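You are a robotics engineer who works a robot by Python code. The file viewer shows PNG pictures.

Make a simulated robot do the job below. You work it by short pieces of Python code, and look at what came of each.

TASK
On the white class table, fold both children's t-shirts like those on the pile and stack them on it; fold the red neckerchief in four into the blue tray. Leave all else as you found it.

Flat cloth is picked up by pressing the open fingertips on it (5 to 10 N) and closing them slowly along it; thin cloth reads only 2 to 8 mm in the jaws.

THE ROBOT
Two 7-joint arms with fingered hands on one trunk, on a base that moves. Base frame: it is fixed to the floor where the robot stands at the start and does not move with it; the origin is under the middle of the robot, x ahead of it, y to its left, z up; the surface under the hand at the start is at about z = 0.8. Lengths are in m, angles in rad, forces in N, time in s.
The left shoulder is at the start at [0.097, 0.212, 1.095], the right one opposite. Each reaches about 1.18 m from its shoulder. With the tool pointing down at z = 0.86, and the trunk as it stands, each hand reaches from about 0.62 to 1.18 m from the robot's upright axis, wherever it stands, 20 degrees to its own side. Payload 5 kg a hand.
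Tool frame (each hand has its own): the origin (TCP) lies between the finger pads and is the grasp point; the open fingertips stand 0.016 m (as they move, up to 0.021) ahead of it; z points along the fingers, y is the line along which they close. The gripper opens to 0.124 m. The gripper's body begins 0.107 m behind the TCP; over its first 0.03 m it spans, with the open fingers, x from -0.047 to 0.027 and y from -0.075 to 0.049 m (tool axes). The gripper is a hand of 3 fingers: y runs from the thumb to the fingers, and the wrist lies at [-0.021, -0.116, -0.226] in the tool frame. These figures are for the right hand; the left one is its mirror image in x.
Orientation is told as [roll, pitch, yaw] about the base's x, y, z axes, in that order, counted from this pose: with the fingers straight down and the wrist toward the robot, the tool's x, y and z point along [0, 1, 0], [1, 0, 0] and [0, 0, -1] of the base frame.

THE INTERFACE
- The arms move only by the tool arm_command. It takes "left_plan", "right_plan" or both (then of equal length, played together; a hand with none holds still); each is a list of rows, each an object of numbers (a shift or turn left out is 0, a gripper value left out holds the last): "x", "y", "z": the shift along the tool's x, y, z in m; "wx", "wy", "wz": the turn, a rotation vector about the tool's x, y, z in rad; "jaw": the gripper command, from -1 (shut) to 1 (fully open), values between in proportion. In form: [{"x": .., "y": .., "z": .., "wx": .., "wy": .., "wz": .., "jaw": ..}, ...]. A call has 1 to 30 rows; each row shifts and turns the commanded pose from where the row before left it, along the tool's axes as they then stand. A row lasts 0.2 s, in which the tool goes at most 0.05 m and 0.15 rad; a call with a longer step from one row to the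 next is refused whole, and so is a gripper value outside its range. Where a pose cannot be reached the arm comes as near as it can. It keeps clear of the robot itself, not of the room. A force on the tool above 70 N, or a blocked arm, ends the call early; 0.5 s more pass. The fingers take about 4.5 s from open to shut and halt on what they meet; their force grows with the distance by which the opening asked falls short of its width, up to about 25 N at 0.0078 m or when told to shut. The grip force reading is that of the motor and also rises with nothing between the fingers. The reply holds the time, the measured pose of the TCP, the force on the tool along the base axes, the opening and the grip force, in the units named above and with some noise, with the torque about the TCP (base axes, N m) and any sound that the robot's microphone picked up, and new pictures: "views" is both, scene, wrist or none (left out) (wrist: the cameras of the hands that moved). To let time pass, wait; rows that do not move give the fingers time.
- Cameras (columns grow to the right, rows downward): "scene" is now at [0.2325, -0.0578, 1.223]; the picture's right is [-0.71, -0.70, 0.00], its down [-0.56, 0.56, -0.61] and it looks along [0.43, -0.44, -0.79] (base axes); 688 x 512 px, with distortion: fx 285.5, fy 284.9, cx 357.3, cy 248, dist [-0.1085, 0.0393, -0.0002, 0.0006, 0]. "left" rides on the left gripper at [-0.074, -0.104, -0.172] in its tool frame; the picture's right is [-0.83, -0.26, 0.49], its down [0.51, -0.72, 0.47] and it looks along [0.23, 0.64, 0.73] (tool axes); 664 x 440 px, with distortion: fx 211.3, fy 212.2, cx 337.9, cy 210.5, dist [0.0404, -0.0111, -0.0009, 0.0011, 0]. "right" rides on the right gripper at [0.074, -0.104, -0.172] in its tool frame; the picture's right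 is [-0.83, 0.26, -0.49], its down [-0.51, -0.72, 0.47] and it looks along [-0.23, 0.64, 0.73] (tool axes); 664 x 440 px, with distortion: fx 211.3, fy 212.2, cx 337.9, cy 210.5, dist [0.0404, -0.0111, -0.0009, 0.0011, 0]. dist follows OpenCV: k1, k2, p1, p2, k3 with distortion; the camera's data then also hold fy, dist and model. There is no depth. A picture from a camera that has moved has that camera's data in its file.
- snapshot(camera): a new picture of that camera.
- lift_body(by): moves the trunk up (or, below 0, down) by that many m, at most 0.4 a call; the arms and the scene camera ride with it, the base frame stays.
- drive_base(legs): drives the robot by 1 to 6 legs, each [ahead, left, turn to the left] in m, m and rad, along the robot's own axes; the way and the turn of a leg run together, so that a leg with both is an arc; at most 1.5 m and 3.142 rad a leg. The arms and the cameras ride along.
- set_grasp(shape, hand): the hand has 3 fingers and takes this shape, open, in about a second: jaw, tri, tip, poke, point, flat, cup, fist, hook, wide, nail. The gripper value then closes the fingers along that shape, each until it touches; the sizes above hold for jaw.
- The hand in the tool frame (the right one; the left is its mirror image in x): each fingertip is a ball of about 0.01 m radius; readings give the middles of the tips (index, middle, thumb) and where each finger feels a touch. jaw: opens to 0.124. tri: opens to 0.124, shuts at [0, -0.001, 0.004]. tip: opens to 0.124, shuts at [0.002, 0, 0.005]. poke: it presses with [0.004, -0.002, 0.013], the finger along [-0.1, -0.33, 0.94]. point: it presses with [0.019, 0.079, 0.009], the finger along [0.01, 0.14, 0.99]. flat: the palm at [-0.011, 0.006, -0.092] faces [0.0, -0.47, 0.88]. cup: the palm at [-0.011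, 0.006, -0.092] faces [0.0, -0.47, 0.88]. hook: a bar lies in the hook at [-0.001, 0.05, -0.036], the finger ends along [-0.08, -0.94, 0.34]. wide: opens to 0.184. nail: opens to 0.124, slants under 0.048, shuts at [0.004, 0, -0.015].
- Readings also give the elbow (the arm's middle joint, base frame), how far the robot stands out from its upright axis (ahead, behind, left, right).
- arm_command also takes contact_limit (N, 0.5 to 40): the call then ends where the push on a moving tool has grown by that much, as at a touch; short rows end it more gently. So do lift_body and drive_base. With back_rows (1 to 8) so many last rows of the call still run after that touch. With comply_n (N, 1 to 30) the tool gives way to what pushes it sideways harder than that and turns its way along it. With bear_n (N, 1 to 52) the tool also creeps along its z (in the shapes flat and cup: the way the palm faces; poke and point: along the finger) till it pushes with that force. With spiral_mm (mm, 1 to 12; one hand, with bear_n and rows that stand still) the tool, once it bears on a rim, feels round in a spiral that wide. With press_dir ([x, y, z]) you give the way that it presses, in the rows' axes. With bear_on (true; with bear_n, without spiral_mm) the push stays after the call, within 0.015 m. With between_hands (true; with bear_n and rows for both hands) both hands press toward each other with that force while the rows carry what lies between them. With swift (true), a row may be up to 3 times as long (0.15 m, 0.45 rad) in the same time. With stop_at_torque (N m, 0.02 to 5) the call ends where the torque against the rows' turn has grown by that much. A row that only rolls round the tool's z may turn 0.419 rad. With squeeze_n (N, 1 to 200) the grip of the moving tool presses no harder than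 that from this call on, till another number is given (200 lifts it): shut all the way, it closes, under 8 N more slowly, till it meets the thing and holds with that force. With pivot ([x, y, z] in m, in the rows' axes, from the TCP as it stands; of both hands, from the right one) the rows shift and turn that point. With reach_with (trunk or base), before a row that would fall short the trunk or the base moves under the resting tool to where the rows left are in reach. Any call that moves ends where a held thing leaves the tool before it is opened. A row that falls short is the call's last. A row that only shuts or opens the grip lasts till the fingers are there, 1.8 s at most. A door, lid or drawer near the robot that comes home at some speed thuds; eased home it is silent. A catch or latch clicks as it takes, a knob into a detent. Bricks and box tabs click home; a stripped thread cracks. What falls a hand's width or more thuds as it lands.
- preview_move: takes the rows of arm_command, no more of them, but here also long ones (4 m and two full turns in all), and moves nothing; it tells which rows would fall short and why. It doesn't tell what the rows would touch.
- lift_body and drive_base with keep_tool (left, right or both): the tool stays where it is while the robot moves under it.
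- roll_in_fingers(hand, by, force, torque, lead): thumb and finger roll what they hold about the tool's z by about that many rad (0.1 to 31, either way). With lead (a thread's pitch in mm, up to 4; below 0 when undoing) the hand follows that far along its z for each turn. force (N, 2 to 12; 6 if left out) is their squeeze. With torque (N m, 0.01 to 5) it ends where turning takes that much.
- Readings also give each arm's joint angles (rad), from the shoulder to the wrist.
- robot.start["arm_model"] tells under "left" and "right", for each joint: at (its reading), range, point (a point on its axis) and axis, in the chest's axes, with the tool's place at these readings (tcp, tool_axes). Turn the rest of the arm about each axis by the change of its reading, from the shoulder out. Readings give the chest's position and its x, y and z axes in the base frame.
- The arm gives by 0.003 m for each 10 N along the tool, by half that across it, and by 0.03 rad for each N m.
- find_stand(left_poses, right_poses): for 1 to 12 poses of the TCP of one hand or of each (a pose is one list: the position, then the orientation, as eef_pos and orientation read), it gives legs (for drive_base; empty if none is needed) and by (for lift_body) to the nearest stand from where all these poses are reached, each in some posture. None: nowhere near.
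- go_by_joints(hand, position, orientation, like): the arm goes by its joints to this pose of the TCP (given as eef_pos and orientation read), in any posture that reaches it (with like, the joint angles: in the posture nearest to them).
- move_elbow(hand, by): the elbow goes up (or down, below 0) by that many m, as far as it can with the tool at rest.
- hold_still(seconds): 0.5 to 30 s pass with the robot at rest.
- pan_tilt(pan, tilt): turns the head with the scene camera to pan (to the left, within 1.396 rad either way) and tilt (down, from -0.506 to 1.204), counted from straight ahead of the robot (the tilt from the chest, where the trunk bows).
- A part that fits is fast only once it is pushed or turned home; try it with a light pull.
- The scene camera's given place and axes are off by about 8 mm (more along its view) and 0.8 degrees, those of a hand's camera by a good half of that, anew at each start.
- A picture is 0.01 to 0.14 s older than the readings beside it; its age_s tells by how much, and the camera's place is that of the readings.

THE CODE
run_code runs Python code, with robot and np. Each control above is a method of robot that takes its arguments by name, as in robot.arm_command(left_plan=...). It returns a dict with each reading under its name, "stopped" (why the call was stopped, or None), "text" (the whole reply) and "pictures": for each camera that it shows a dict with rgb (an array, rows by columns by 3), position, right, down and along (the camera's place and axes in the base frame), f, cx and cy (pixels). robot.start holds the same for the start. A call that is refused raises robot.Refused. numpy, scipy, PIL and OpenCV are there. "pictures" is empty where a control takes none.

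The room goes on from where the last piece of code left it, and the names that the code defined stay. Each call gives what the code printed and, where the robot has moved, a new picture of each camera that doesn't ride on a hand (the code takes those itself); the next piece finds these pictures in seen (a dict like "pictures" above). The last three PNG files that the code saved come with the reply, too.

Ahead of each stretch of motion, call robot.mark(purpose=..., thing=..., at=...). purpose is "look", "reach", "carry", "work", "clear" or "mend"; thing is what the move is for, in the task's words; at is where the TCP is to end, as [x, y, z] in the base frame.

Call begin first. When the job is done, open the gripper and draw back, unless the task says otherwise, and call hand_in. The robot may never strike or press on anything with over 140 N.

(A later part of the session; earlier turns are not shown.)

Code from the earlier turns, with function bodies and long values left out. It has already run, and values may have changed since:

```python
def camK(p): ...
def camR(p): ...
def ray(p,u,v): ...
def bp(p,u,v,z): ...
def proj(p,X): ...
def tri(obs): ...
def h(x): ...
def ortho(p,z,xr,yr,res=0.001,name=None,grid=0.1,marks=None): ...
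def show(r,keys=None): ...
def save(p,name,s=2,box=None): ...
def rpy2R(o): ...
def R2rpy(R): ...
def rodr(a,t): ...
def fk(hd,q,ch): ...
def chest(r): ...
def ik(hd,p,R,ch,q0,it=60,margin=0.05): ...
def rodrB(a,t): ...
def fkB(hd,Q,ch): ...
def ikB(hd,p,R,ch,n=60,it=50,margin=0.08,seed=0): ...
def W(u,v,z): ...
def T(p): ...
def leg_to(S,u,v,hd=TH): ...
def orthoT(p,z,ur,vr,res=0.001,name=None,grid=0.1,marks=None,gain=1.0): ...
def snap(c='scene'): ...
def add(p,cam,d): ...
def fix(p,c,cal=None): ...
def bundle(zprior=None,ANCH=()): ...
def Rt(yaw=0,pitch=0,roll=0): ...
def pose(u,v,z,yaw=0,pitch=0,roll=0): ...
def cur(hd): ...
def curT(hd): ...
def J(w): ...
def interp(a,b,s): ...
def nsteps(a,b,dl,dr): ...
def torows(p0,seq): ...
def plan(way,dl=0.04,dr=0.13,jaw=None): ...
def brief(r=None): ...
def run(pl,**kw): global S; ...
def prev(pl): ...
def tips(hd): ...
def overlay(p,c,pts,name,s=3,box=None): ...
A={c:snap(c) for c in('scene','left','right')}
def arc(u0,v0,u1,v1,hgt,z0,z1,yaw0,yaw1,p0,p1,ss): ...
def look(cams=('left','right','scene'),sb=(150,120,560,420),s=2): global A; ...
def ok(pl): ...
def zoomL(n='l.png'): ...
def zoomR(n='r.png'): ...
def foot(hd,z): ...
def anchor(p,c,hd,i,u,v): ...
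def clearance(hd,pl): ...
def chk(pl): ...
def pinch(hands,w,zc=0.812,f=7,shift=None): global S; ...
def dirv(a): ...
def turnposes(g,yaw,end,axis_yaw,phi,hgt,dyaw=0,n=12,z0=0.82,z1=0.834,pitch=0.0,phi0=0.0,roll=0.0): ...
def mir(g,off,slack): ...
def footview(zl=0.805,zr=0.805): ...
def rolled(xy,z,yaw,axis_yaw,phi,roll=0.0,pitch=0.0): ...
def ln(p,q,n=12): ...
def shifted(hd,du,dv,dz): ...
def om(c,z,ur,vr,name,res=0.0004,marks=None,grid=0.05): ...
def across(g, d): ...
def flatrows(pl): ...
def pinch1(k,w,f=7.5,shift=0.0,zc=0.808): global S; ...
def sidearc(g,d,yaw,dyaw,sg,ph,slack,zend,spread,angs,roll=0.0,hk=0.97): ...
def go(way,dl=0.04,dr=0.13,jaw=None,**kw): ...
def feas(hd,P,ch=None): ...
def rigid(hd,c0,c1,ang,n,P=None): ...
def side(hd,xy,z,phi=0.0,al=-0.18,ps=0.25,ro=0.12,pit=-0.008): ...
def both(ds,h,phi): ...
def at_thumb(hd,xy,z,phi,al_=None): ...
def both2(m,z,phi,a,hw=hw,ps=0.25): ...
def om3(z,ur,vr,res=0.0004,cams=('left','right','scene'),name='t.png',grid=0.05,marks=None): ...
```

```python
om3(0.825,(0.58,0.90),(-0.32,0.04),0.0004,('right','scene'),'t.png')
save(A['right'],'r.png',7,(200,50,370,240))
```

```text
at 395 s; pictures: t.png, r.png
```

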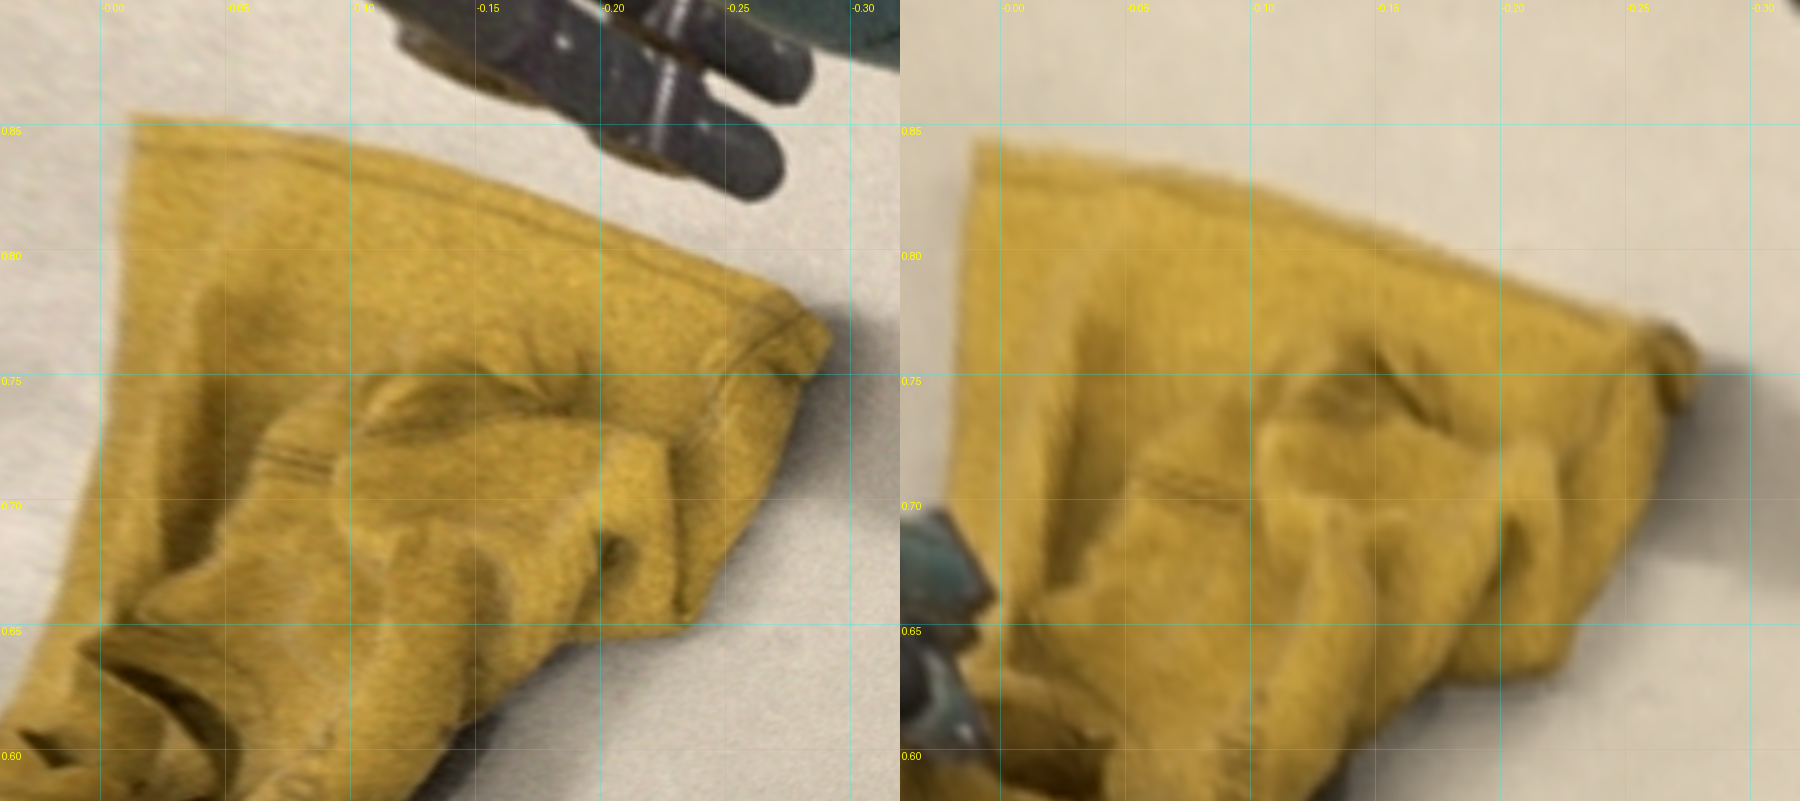

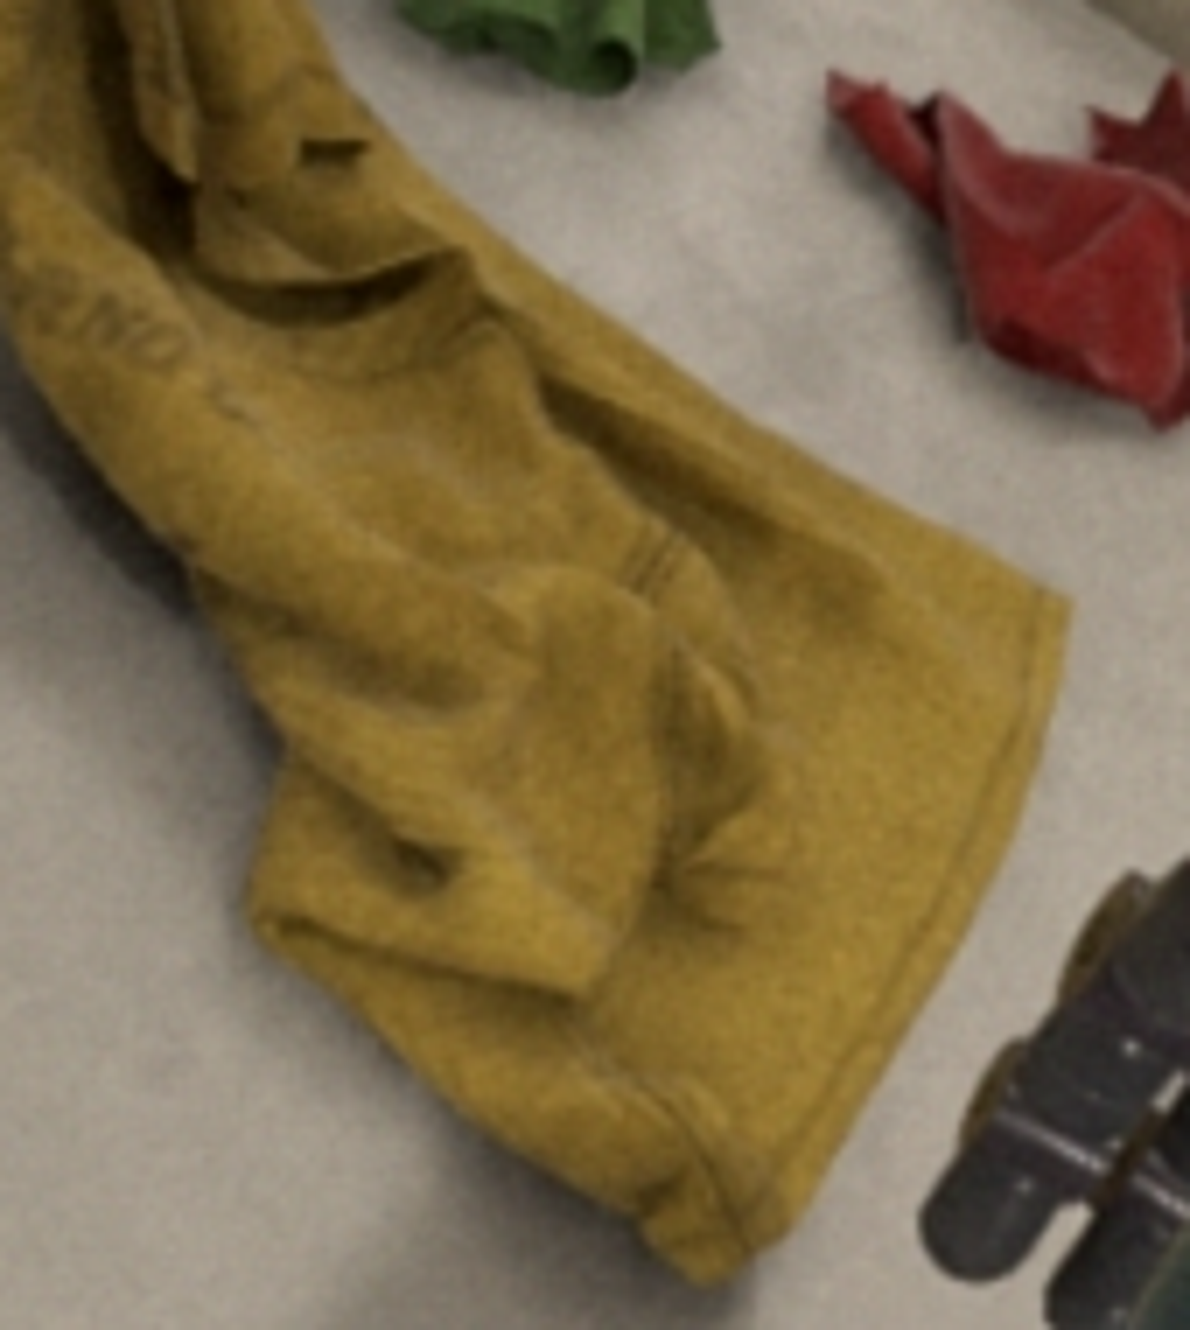

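```python
robot.mark(purpose='mend',thing='yellow t-shirt',at=[float(x) for x in W(0.705,-0.088,0.825)])
go({'right':[pose(0.73,-0.17,0.92,1.2,0.03,0),pose(0.705,-0.088,0.868,1.15,0.012,0)]},dl=0.035,jaw={'right':J(0.032)})
look(['right'])
om3(0.818,(0.60,0.82),(-0.20,0.02),0.0003,('right',),'t.png',marks=[t[:2] for t in tips('right')],grid=0.02)
```

```text
reach True {'right': (0.127, 'elbow', 'pile', 8)}
t 397.1 stopped None
  left [ 0.531  -0.0389  0.9593 -1.302  -0.101   0.398 ] F [0.1, -0.5, -0.8] w 0.0 g 25.1 elb [0.14 0.38 1.3 ]
  right [ 0.7054 -0.0879  0.8672  1.152   0.012  -0.003 ] F [0.5, 0.2, -0.3] w 0.0308 g 0.2 elb [ 0.49 -0.6   1.07]
at 397 s; pictures: scene, r.png, t.png
```

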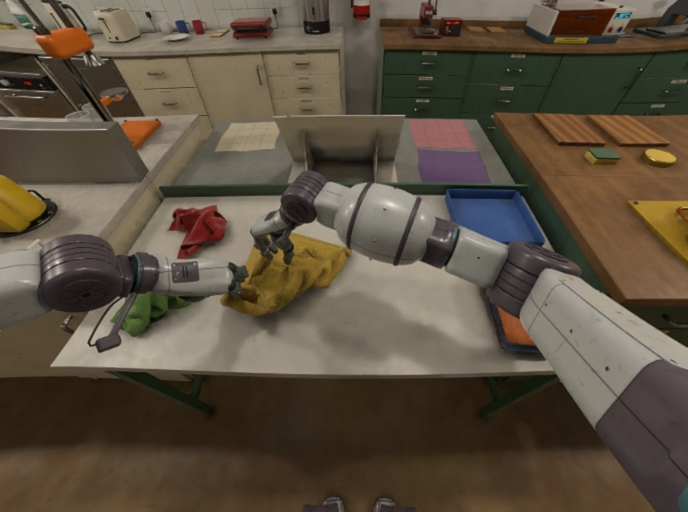

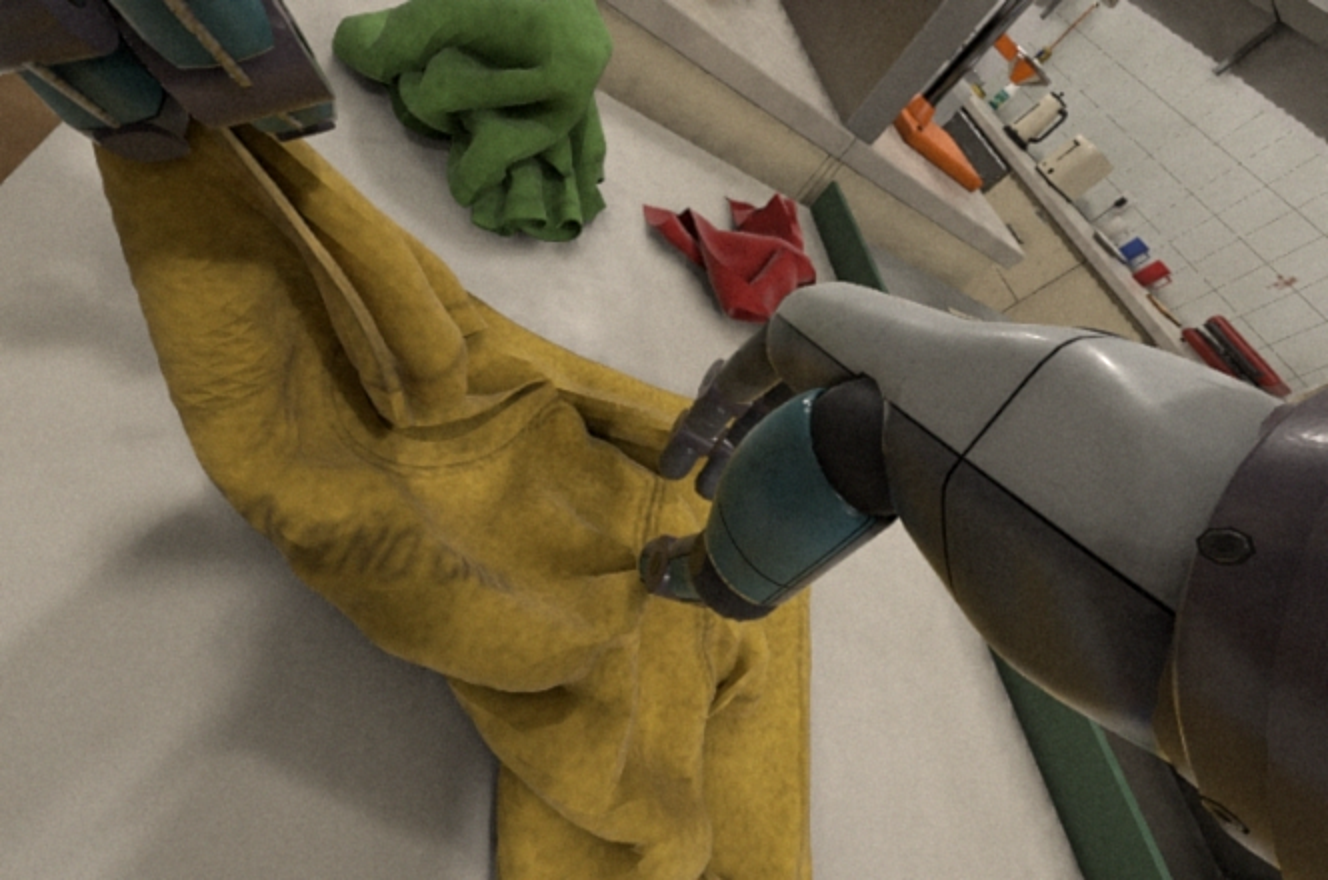

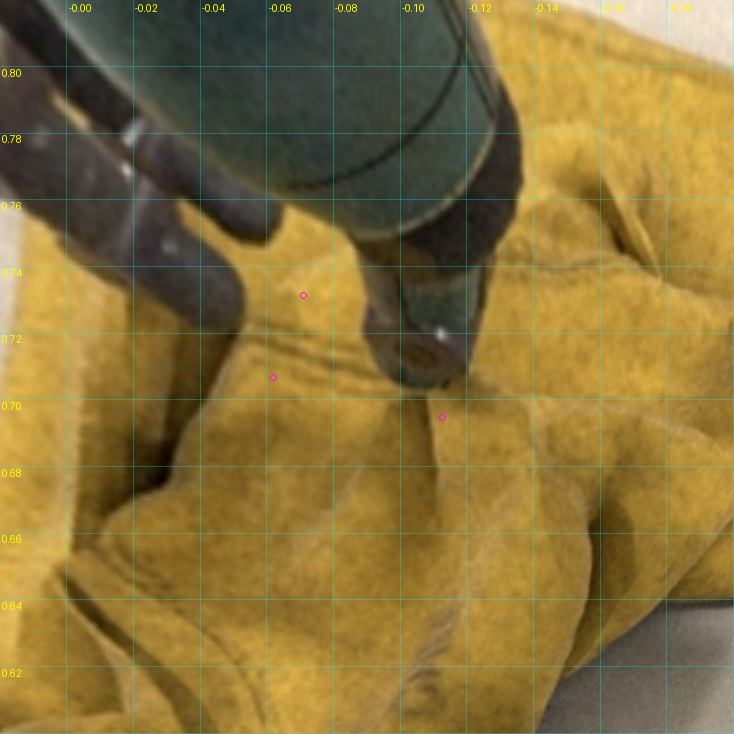

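```python
go({'right':[pose(0.706,-0.079,0.84,1.15,0.012,0)]},dl=0.012,jaw={'right':J(0.028)})
pinch(['right'],0.03,zc=0.812,f=5)
go({'right':[pose(0.70,-0.085,0.87,1.15,-0.05,0),pose(0.66,-0.17,0.94,1.0,-0.2,0)]},dl=[0.012,0.025])
look(['right','left'])
save(A['scene'],'a.png',5,(200,180,420,340))
```

```text
reach True {'right': (0.118, 'elbow', 'pile', 2)}
t 398.4 stopped None
  left [ 0.5311 -0.0386  0.9592 -1.302  -0.101   0.398 ] F [0.1, -0.3, -0.7] w 0.0 g 25.0 elb [0.14 0.38 1.3 ]
  right [ 0.7057 -0.0797  0.8399  1.152   0.012  -0.003 ] F [0.4, -0.1, 0.5] w 0.027 g 0.0 elb [ 0.49 -0.59  1.05]
t 400.2 stopped stopped in row 7 (right hand): the force on the tool changed by as much as was asked; the commanded pose now lies on the row's line, as far along as the tool got
  left [ 0.5311 -0.0387  0.959  -1.302  -0.101   0.398 ] F [0.5, -0.2, -0.6] w 0.0 g 25.3 elb [0.14 0.38 1.3 ]
  right [ 0.7059 -0.079   0.8219  1.148   0.014   0.    ] F [0.2, 0.3, 1.7] w 0.0277 g 0.0 elb [ 0.48 -0.59  1.05]
t 404.8 stopped None
  left [ 0.5307 -0.0388  0.9592 -1.302  -0.101   0.398 ] F [0.6, -0.3, -0.5] w 0.0 g 25.1 elb [0.14 0.38 1.3 ]
  right [ 0.7059 -0.0795  0.8214  1.148   0.014  -0.002 ] F [0.2, -0.5, 4.5] w 0.0 g 25.3 elb [ 0.48 -0.59  1.05]
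reach True {'right': (0.109, 'palm', 'table', 0)}
t 407.2 stopped None
  left [ 0.5306 -0.039   0.9592 -1.302  -0.101   0.398 ] F [0.1, -0.5, -0.6] w 0.0 g 24.9 elb [0.14 0.38 1.3 ]
  right [ 0.6597 -0.1705  0.9376  0.996  -0.205   0.005 ] F [0.6, 0.4, -0.5] w 0.0 g 24.3 elb [ 0.43 -0.72  1.05]
at 408 s; pictures: scene, l.png, r.png, a.png
```

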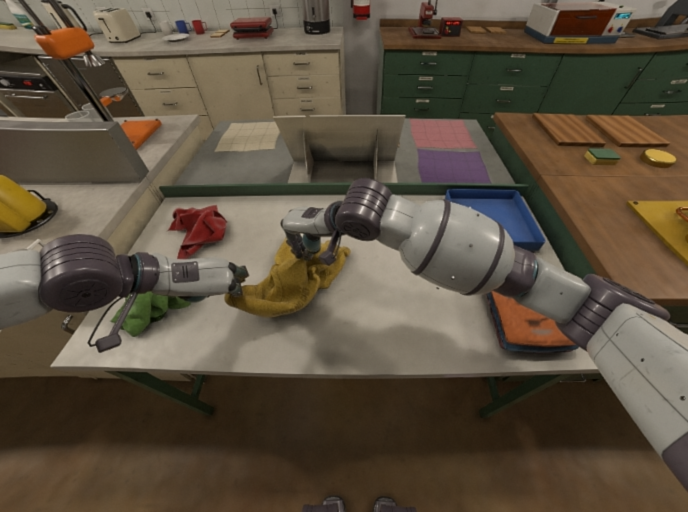

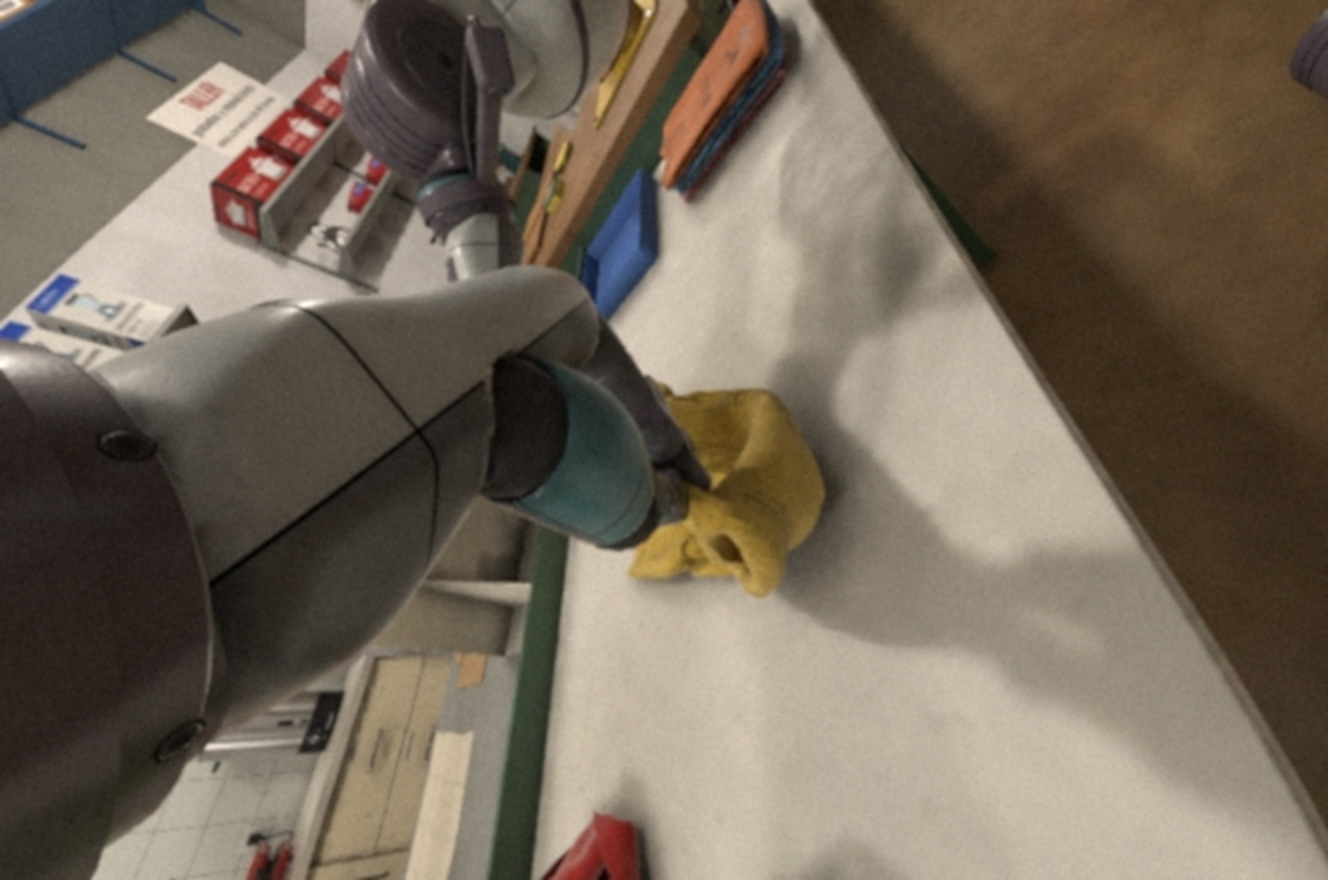

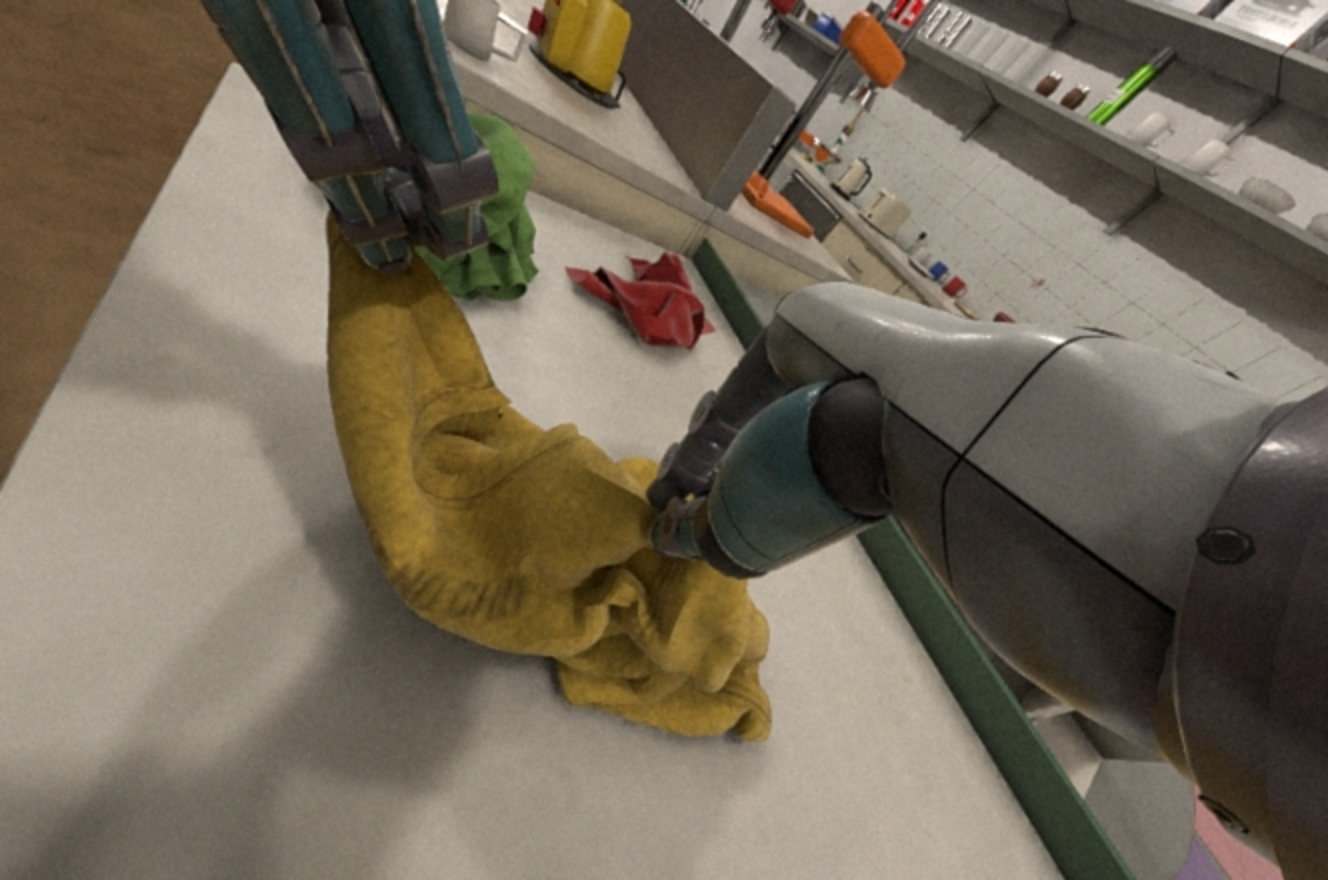

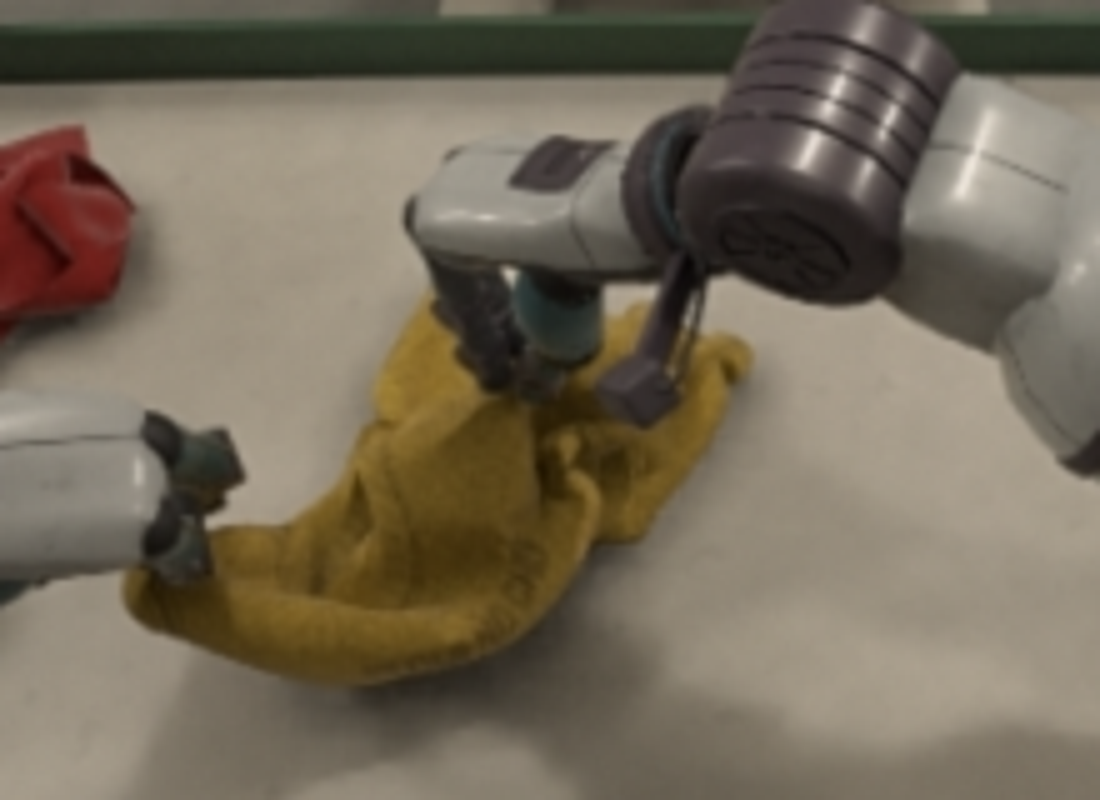

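```python
go({'right':[pose(0.63,-0.19,0.875,1.0,-0.15,0)],'left':[pose(0.50,-0.03,0.87,-1.3,-0.05,0.3)]},dl=0.022)
S=robot.arm_command(left_plan=[{'jaw':J(0.04)}]*2,right_plan=[{'jaw':J(0.04)}]*2); brief()
assert min(S['left_gripper_width'],S['right_gripper_width'])>0.03
robot.mark(purpose='mend',thing='yellow t-shirt',at=[float(x) for x in W(0.80,-0.08,0.82)])
go({'right':[pose(0.635,-0.195,0.925,1.0,-0.1,0),pose(0.76,-0.36,0.93,1.1,0.1,0)],'left':[pose(0.505,-0.025,0.92,-1.3,0,0.2),pose(0.78,0.0,0.93,-1.2,0.1,0)]},dl=[0.025,0.04],jaw={'left':J(0.036),'right':J(0.036)})
look(['right','left'])
om3(0.812,(0.60,0.92),(-0.34,0.02),0.0004,('left','right'),'t.png')
```

```text
reach True {'right': (0.092, 'elbow', 'pile', 4), 'left': (0.141, 'palm', 'table', 4)}
t 409.4 stopped None
  left [ 0.5    -0.0297  0.8702 -1.303  -0.05    0.302 ] F [0.5, -0.4, -0.1] w 0.0 g 25.1 elb [0.15 0.38 1.28]
  right [ 0.6305 -0.1905  0.8753  1.     -0.151  -0.002 ] F [0.6, 0.0, 0.5] w 0.0 g 25.3 elb [ 0.41 -0.74  1.02]
t 410.9 stopped None
  left [ 0.5    -0.0297  0.8704 -1.301  -0.051   0.302 ] F [0.4, -0.4, -0.4] w 0.0403 g 0.1 elb [0.15 0.38 1.28]
  right [ 0.6303 -0.1903  0.8752  1.     -0.149  -0.002 ] F [0.3, -0.4, 0.1] w 0.038 g 0.0 elb [ 0.41 -0.73  1.02]
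reach True {'right': (0.097, 'elbow', 'pile', 0), 'left': (0.16, 'palm', 'table', 0)}
t 414.3 stopped None
  left [ 7.805e-01 -9.000e-04  9.283e-01 -1.198e+00  1.010e-01  0.000e+00] F [0.3, -0.3, -0.2] w 0.0372 g 0.0 elb [0.37 0.28 1.24]
  right [ 0.7609 -0.3597  0.9296  1.103   0.098   0.002 ] F [0.0, 0.2, 0.2] w 0.0372 g 0.1 elb [ 0.45 -0.78  1.12]
at 414 s; pictures: scene, l.png, r.png, t.png
```

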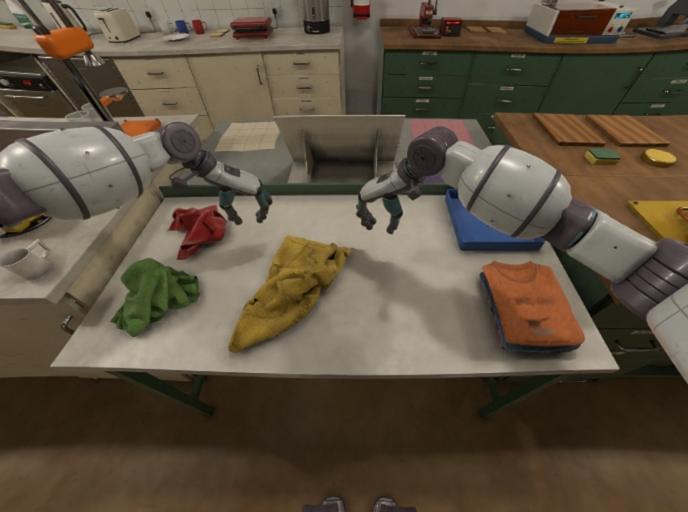

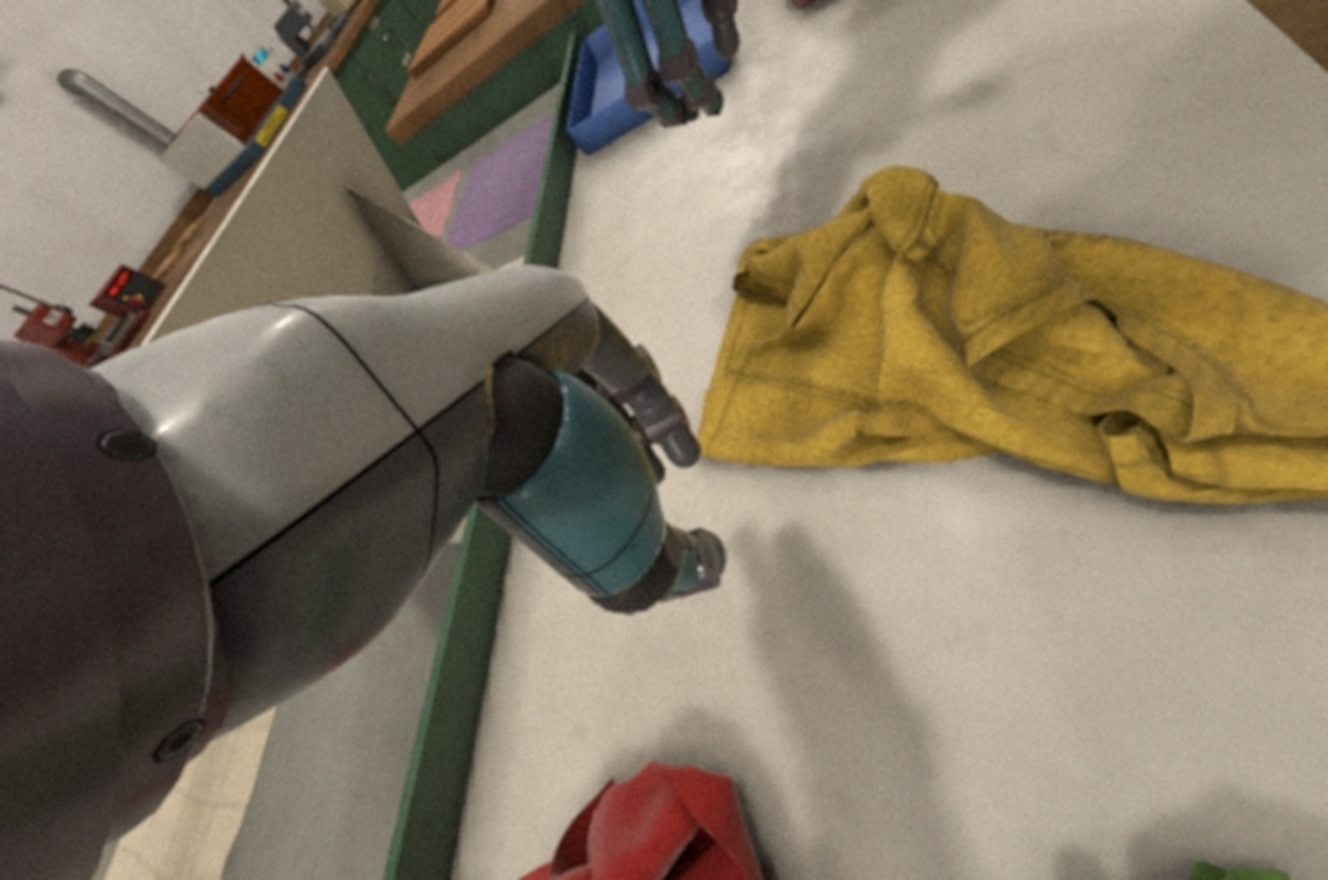

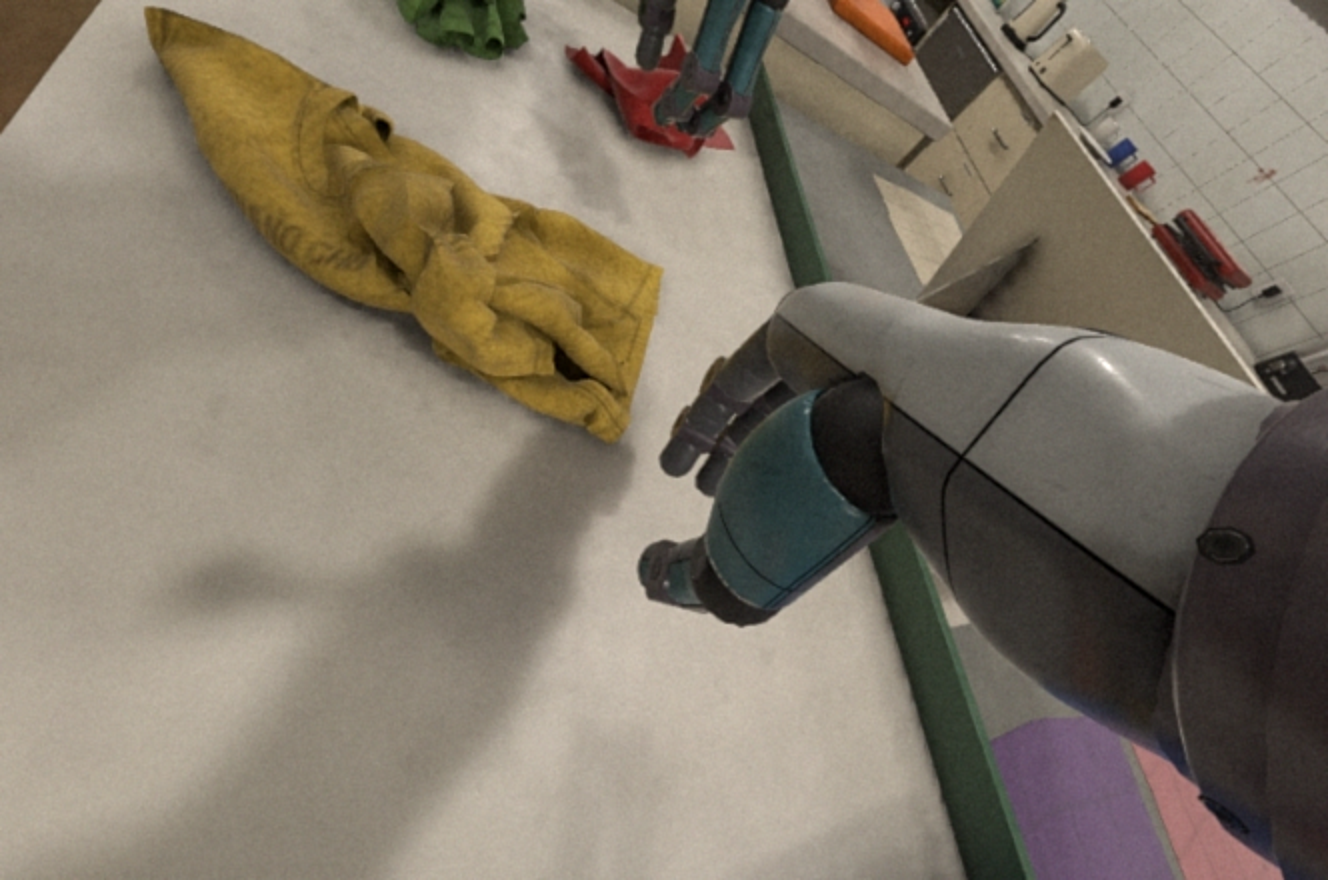

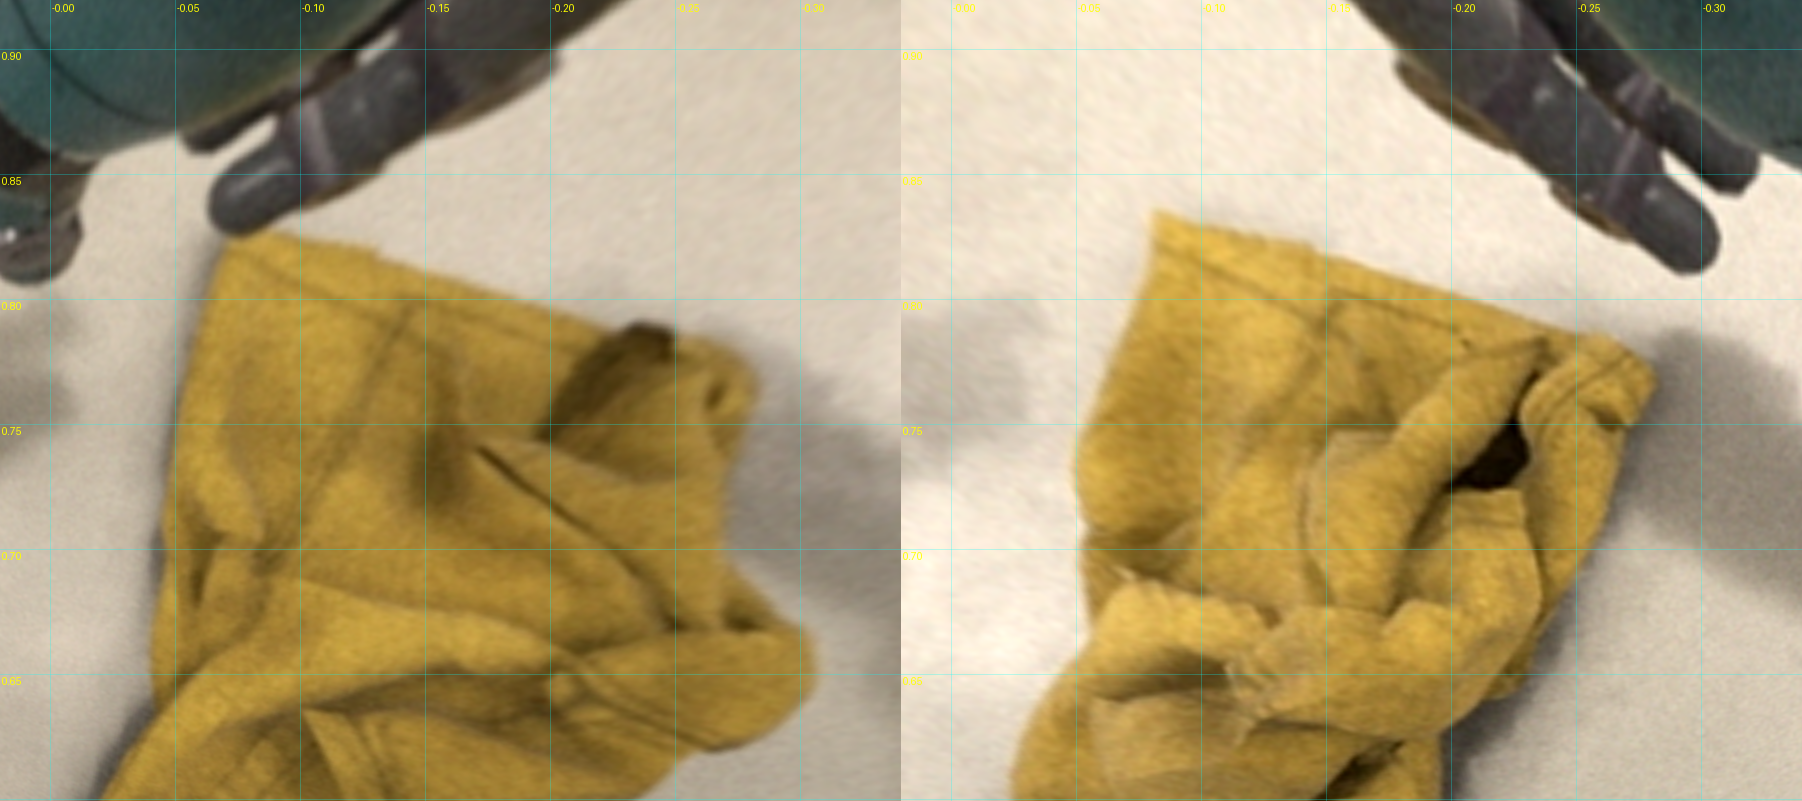

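```python
R1=fix(A['right'],'right')
go({'left':[pose(0.797,-0.069,0.86,-0.25,0.012,0)],'right':[pose(0.76,-0.262,0.872,1.3,0.012,0)]},dl=0.03,dr=0.14)
look([])
mk=[t[:2] for t in tips('left')]+[t[:2] for t in tips('right')]
om3(0.815,(0.68,0.88),(-0.32,-0.02),0.0003,('left','right'),'t.png',marks=mk,grid=0.02)
save(A['right'],'r.png',7,(240,170,400,320)); save(A['left'],'l.png',6,(300,100,520,300))
```

```text
reach True {'left': (0.138, 'palm', 'table', 6), 'right': (0.145, 'elbow', 'pile', 6)}
t 416.9 stopped None
  left [ 0.797  -0.0688  0.8598 -0.252   0.016  -0.    ] F [0.5, -0.3, -0.3] w 0.0372 g 0.0 elb [0.38 0.27 1.21]
  right [ 0.7595 -0.262   0.8717  1.297   0.021   0.002 ] F [0.3, -0.3, -0.1] w 0.0372 g 0.1 elb [ 0.47 -0.71  1.09]
at 417 s; pictures: scene, t.png, r.png, l.png
```

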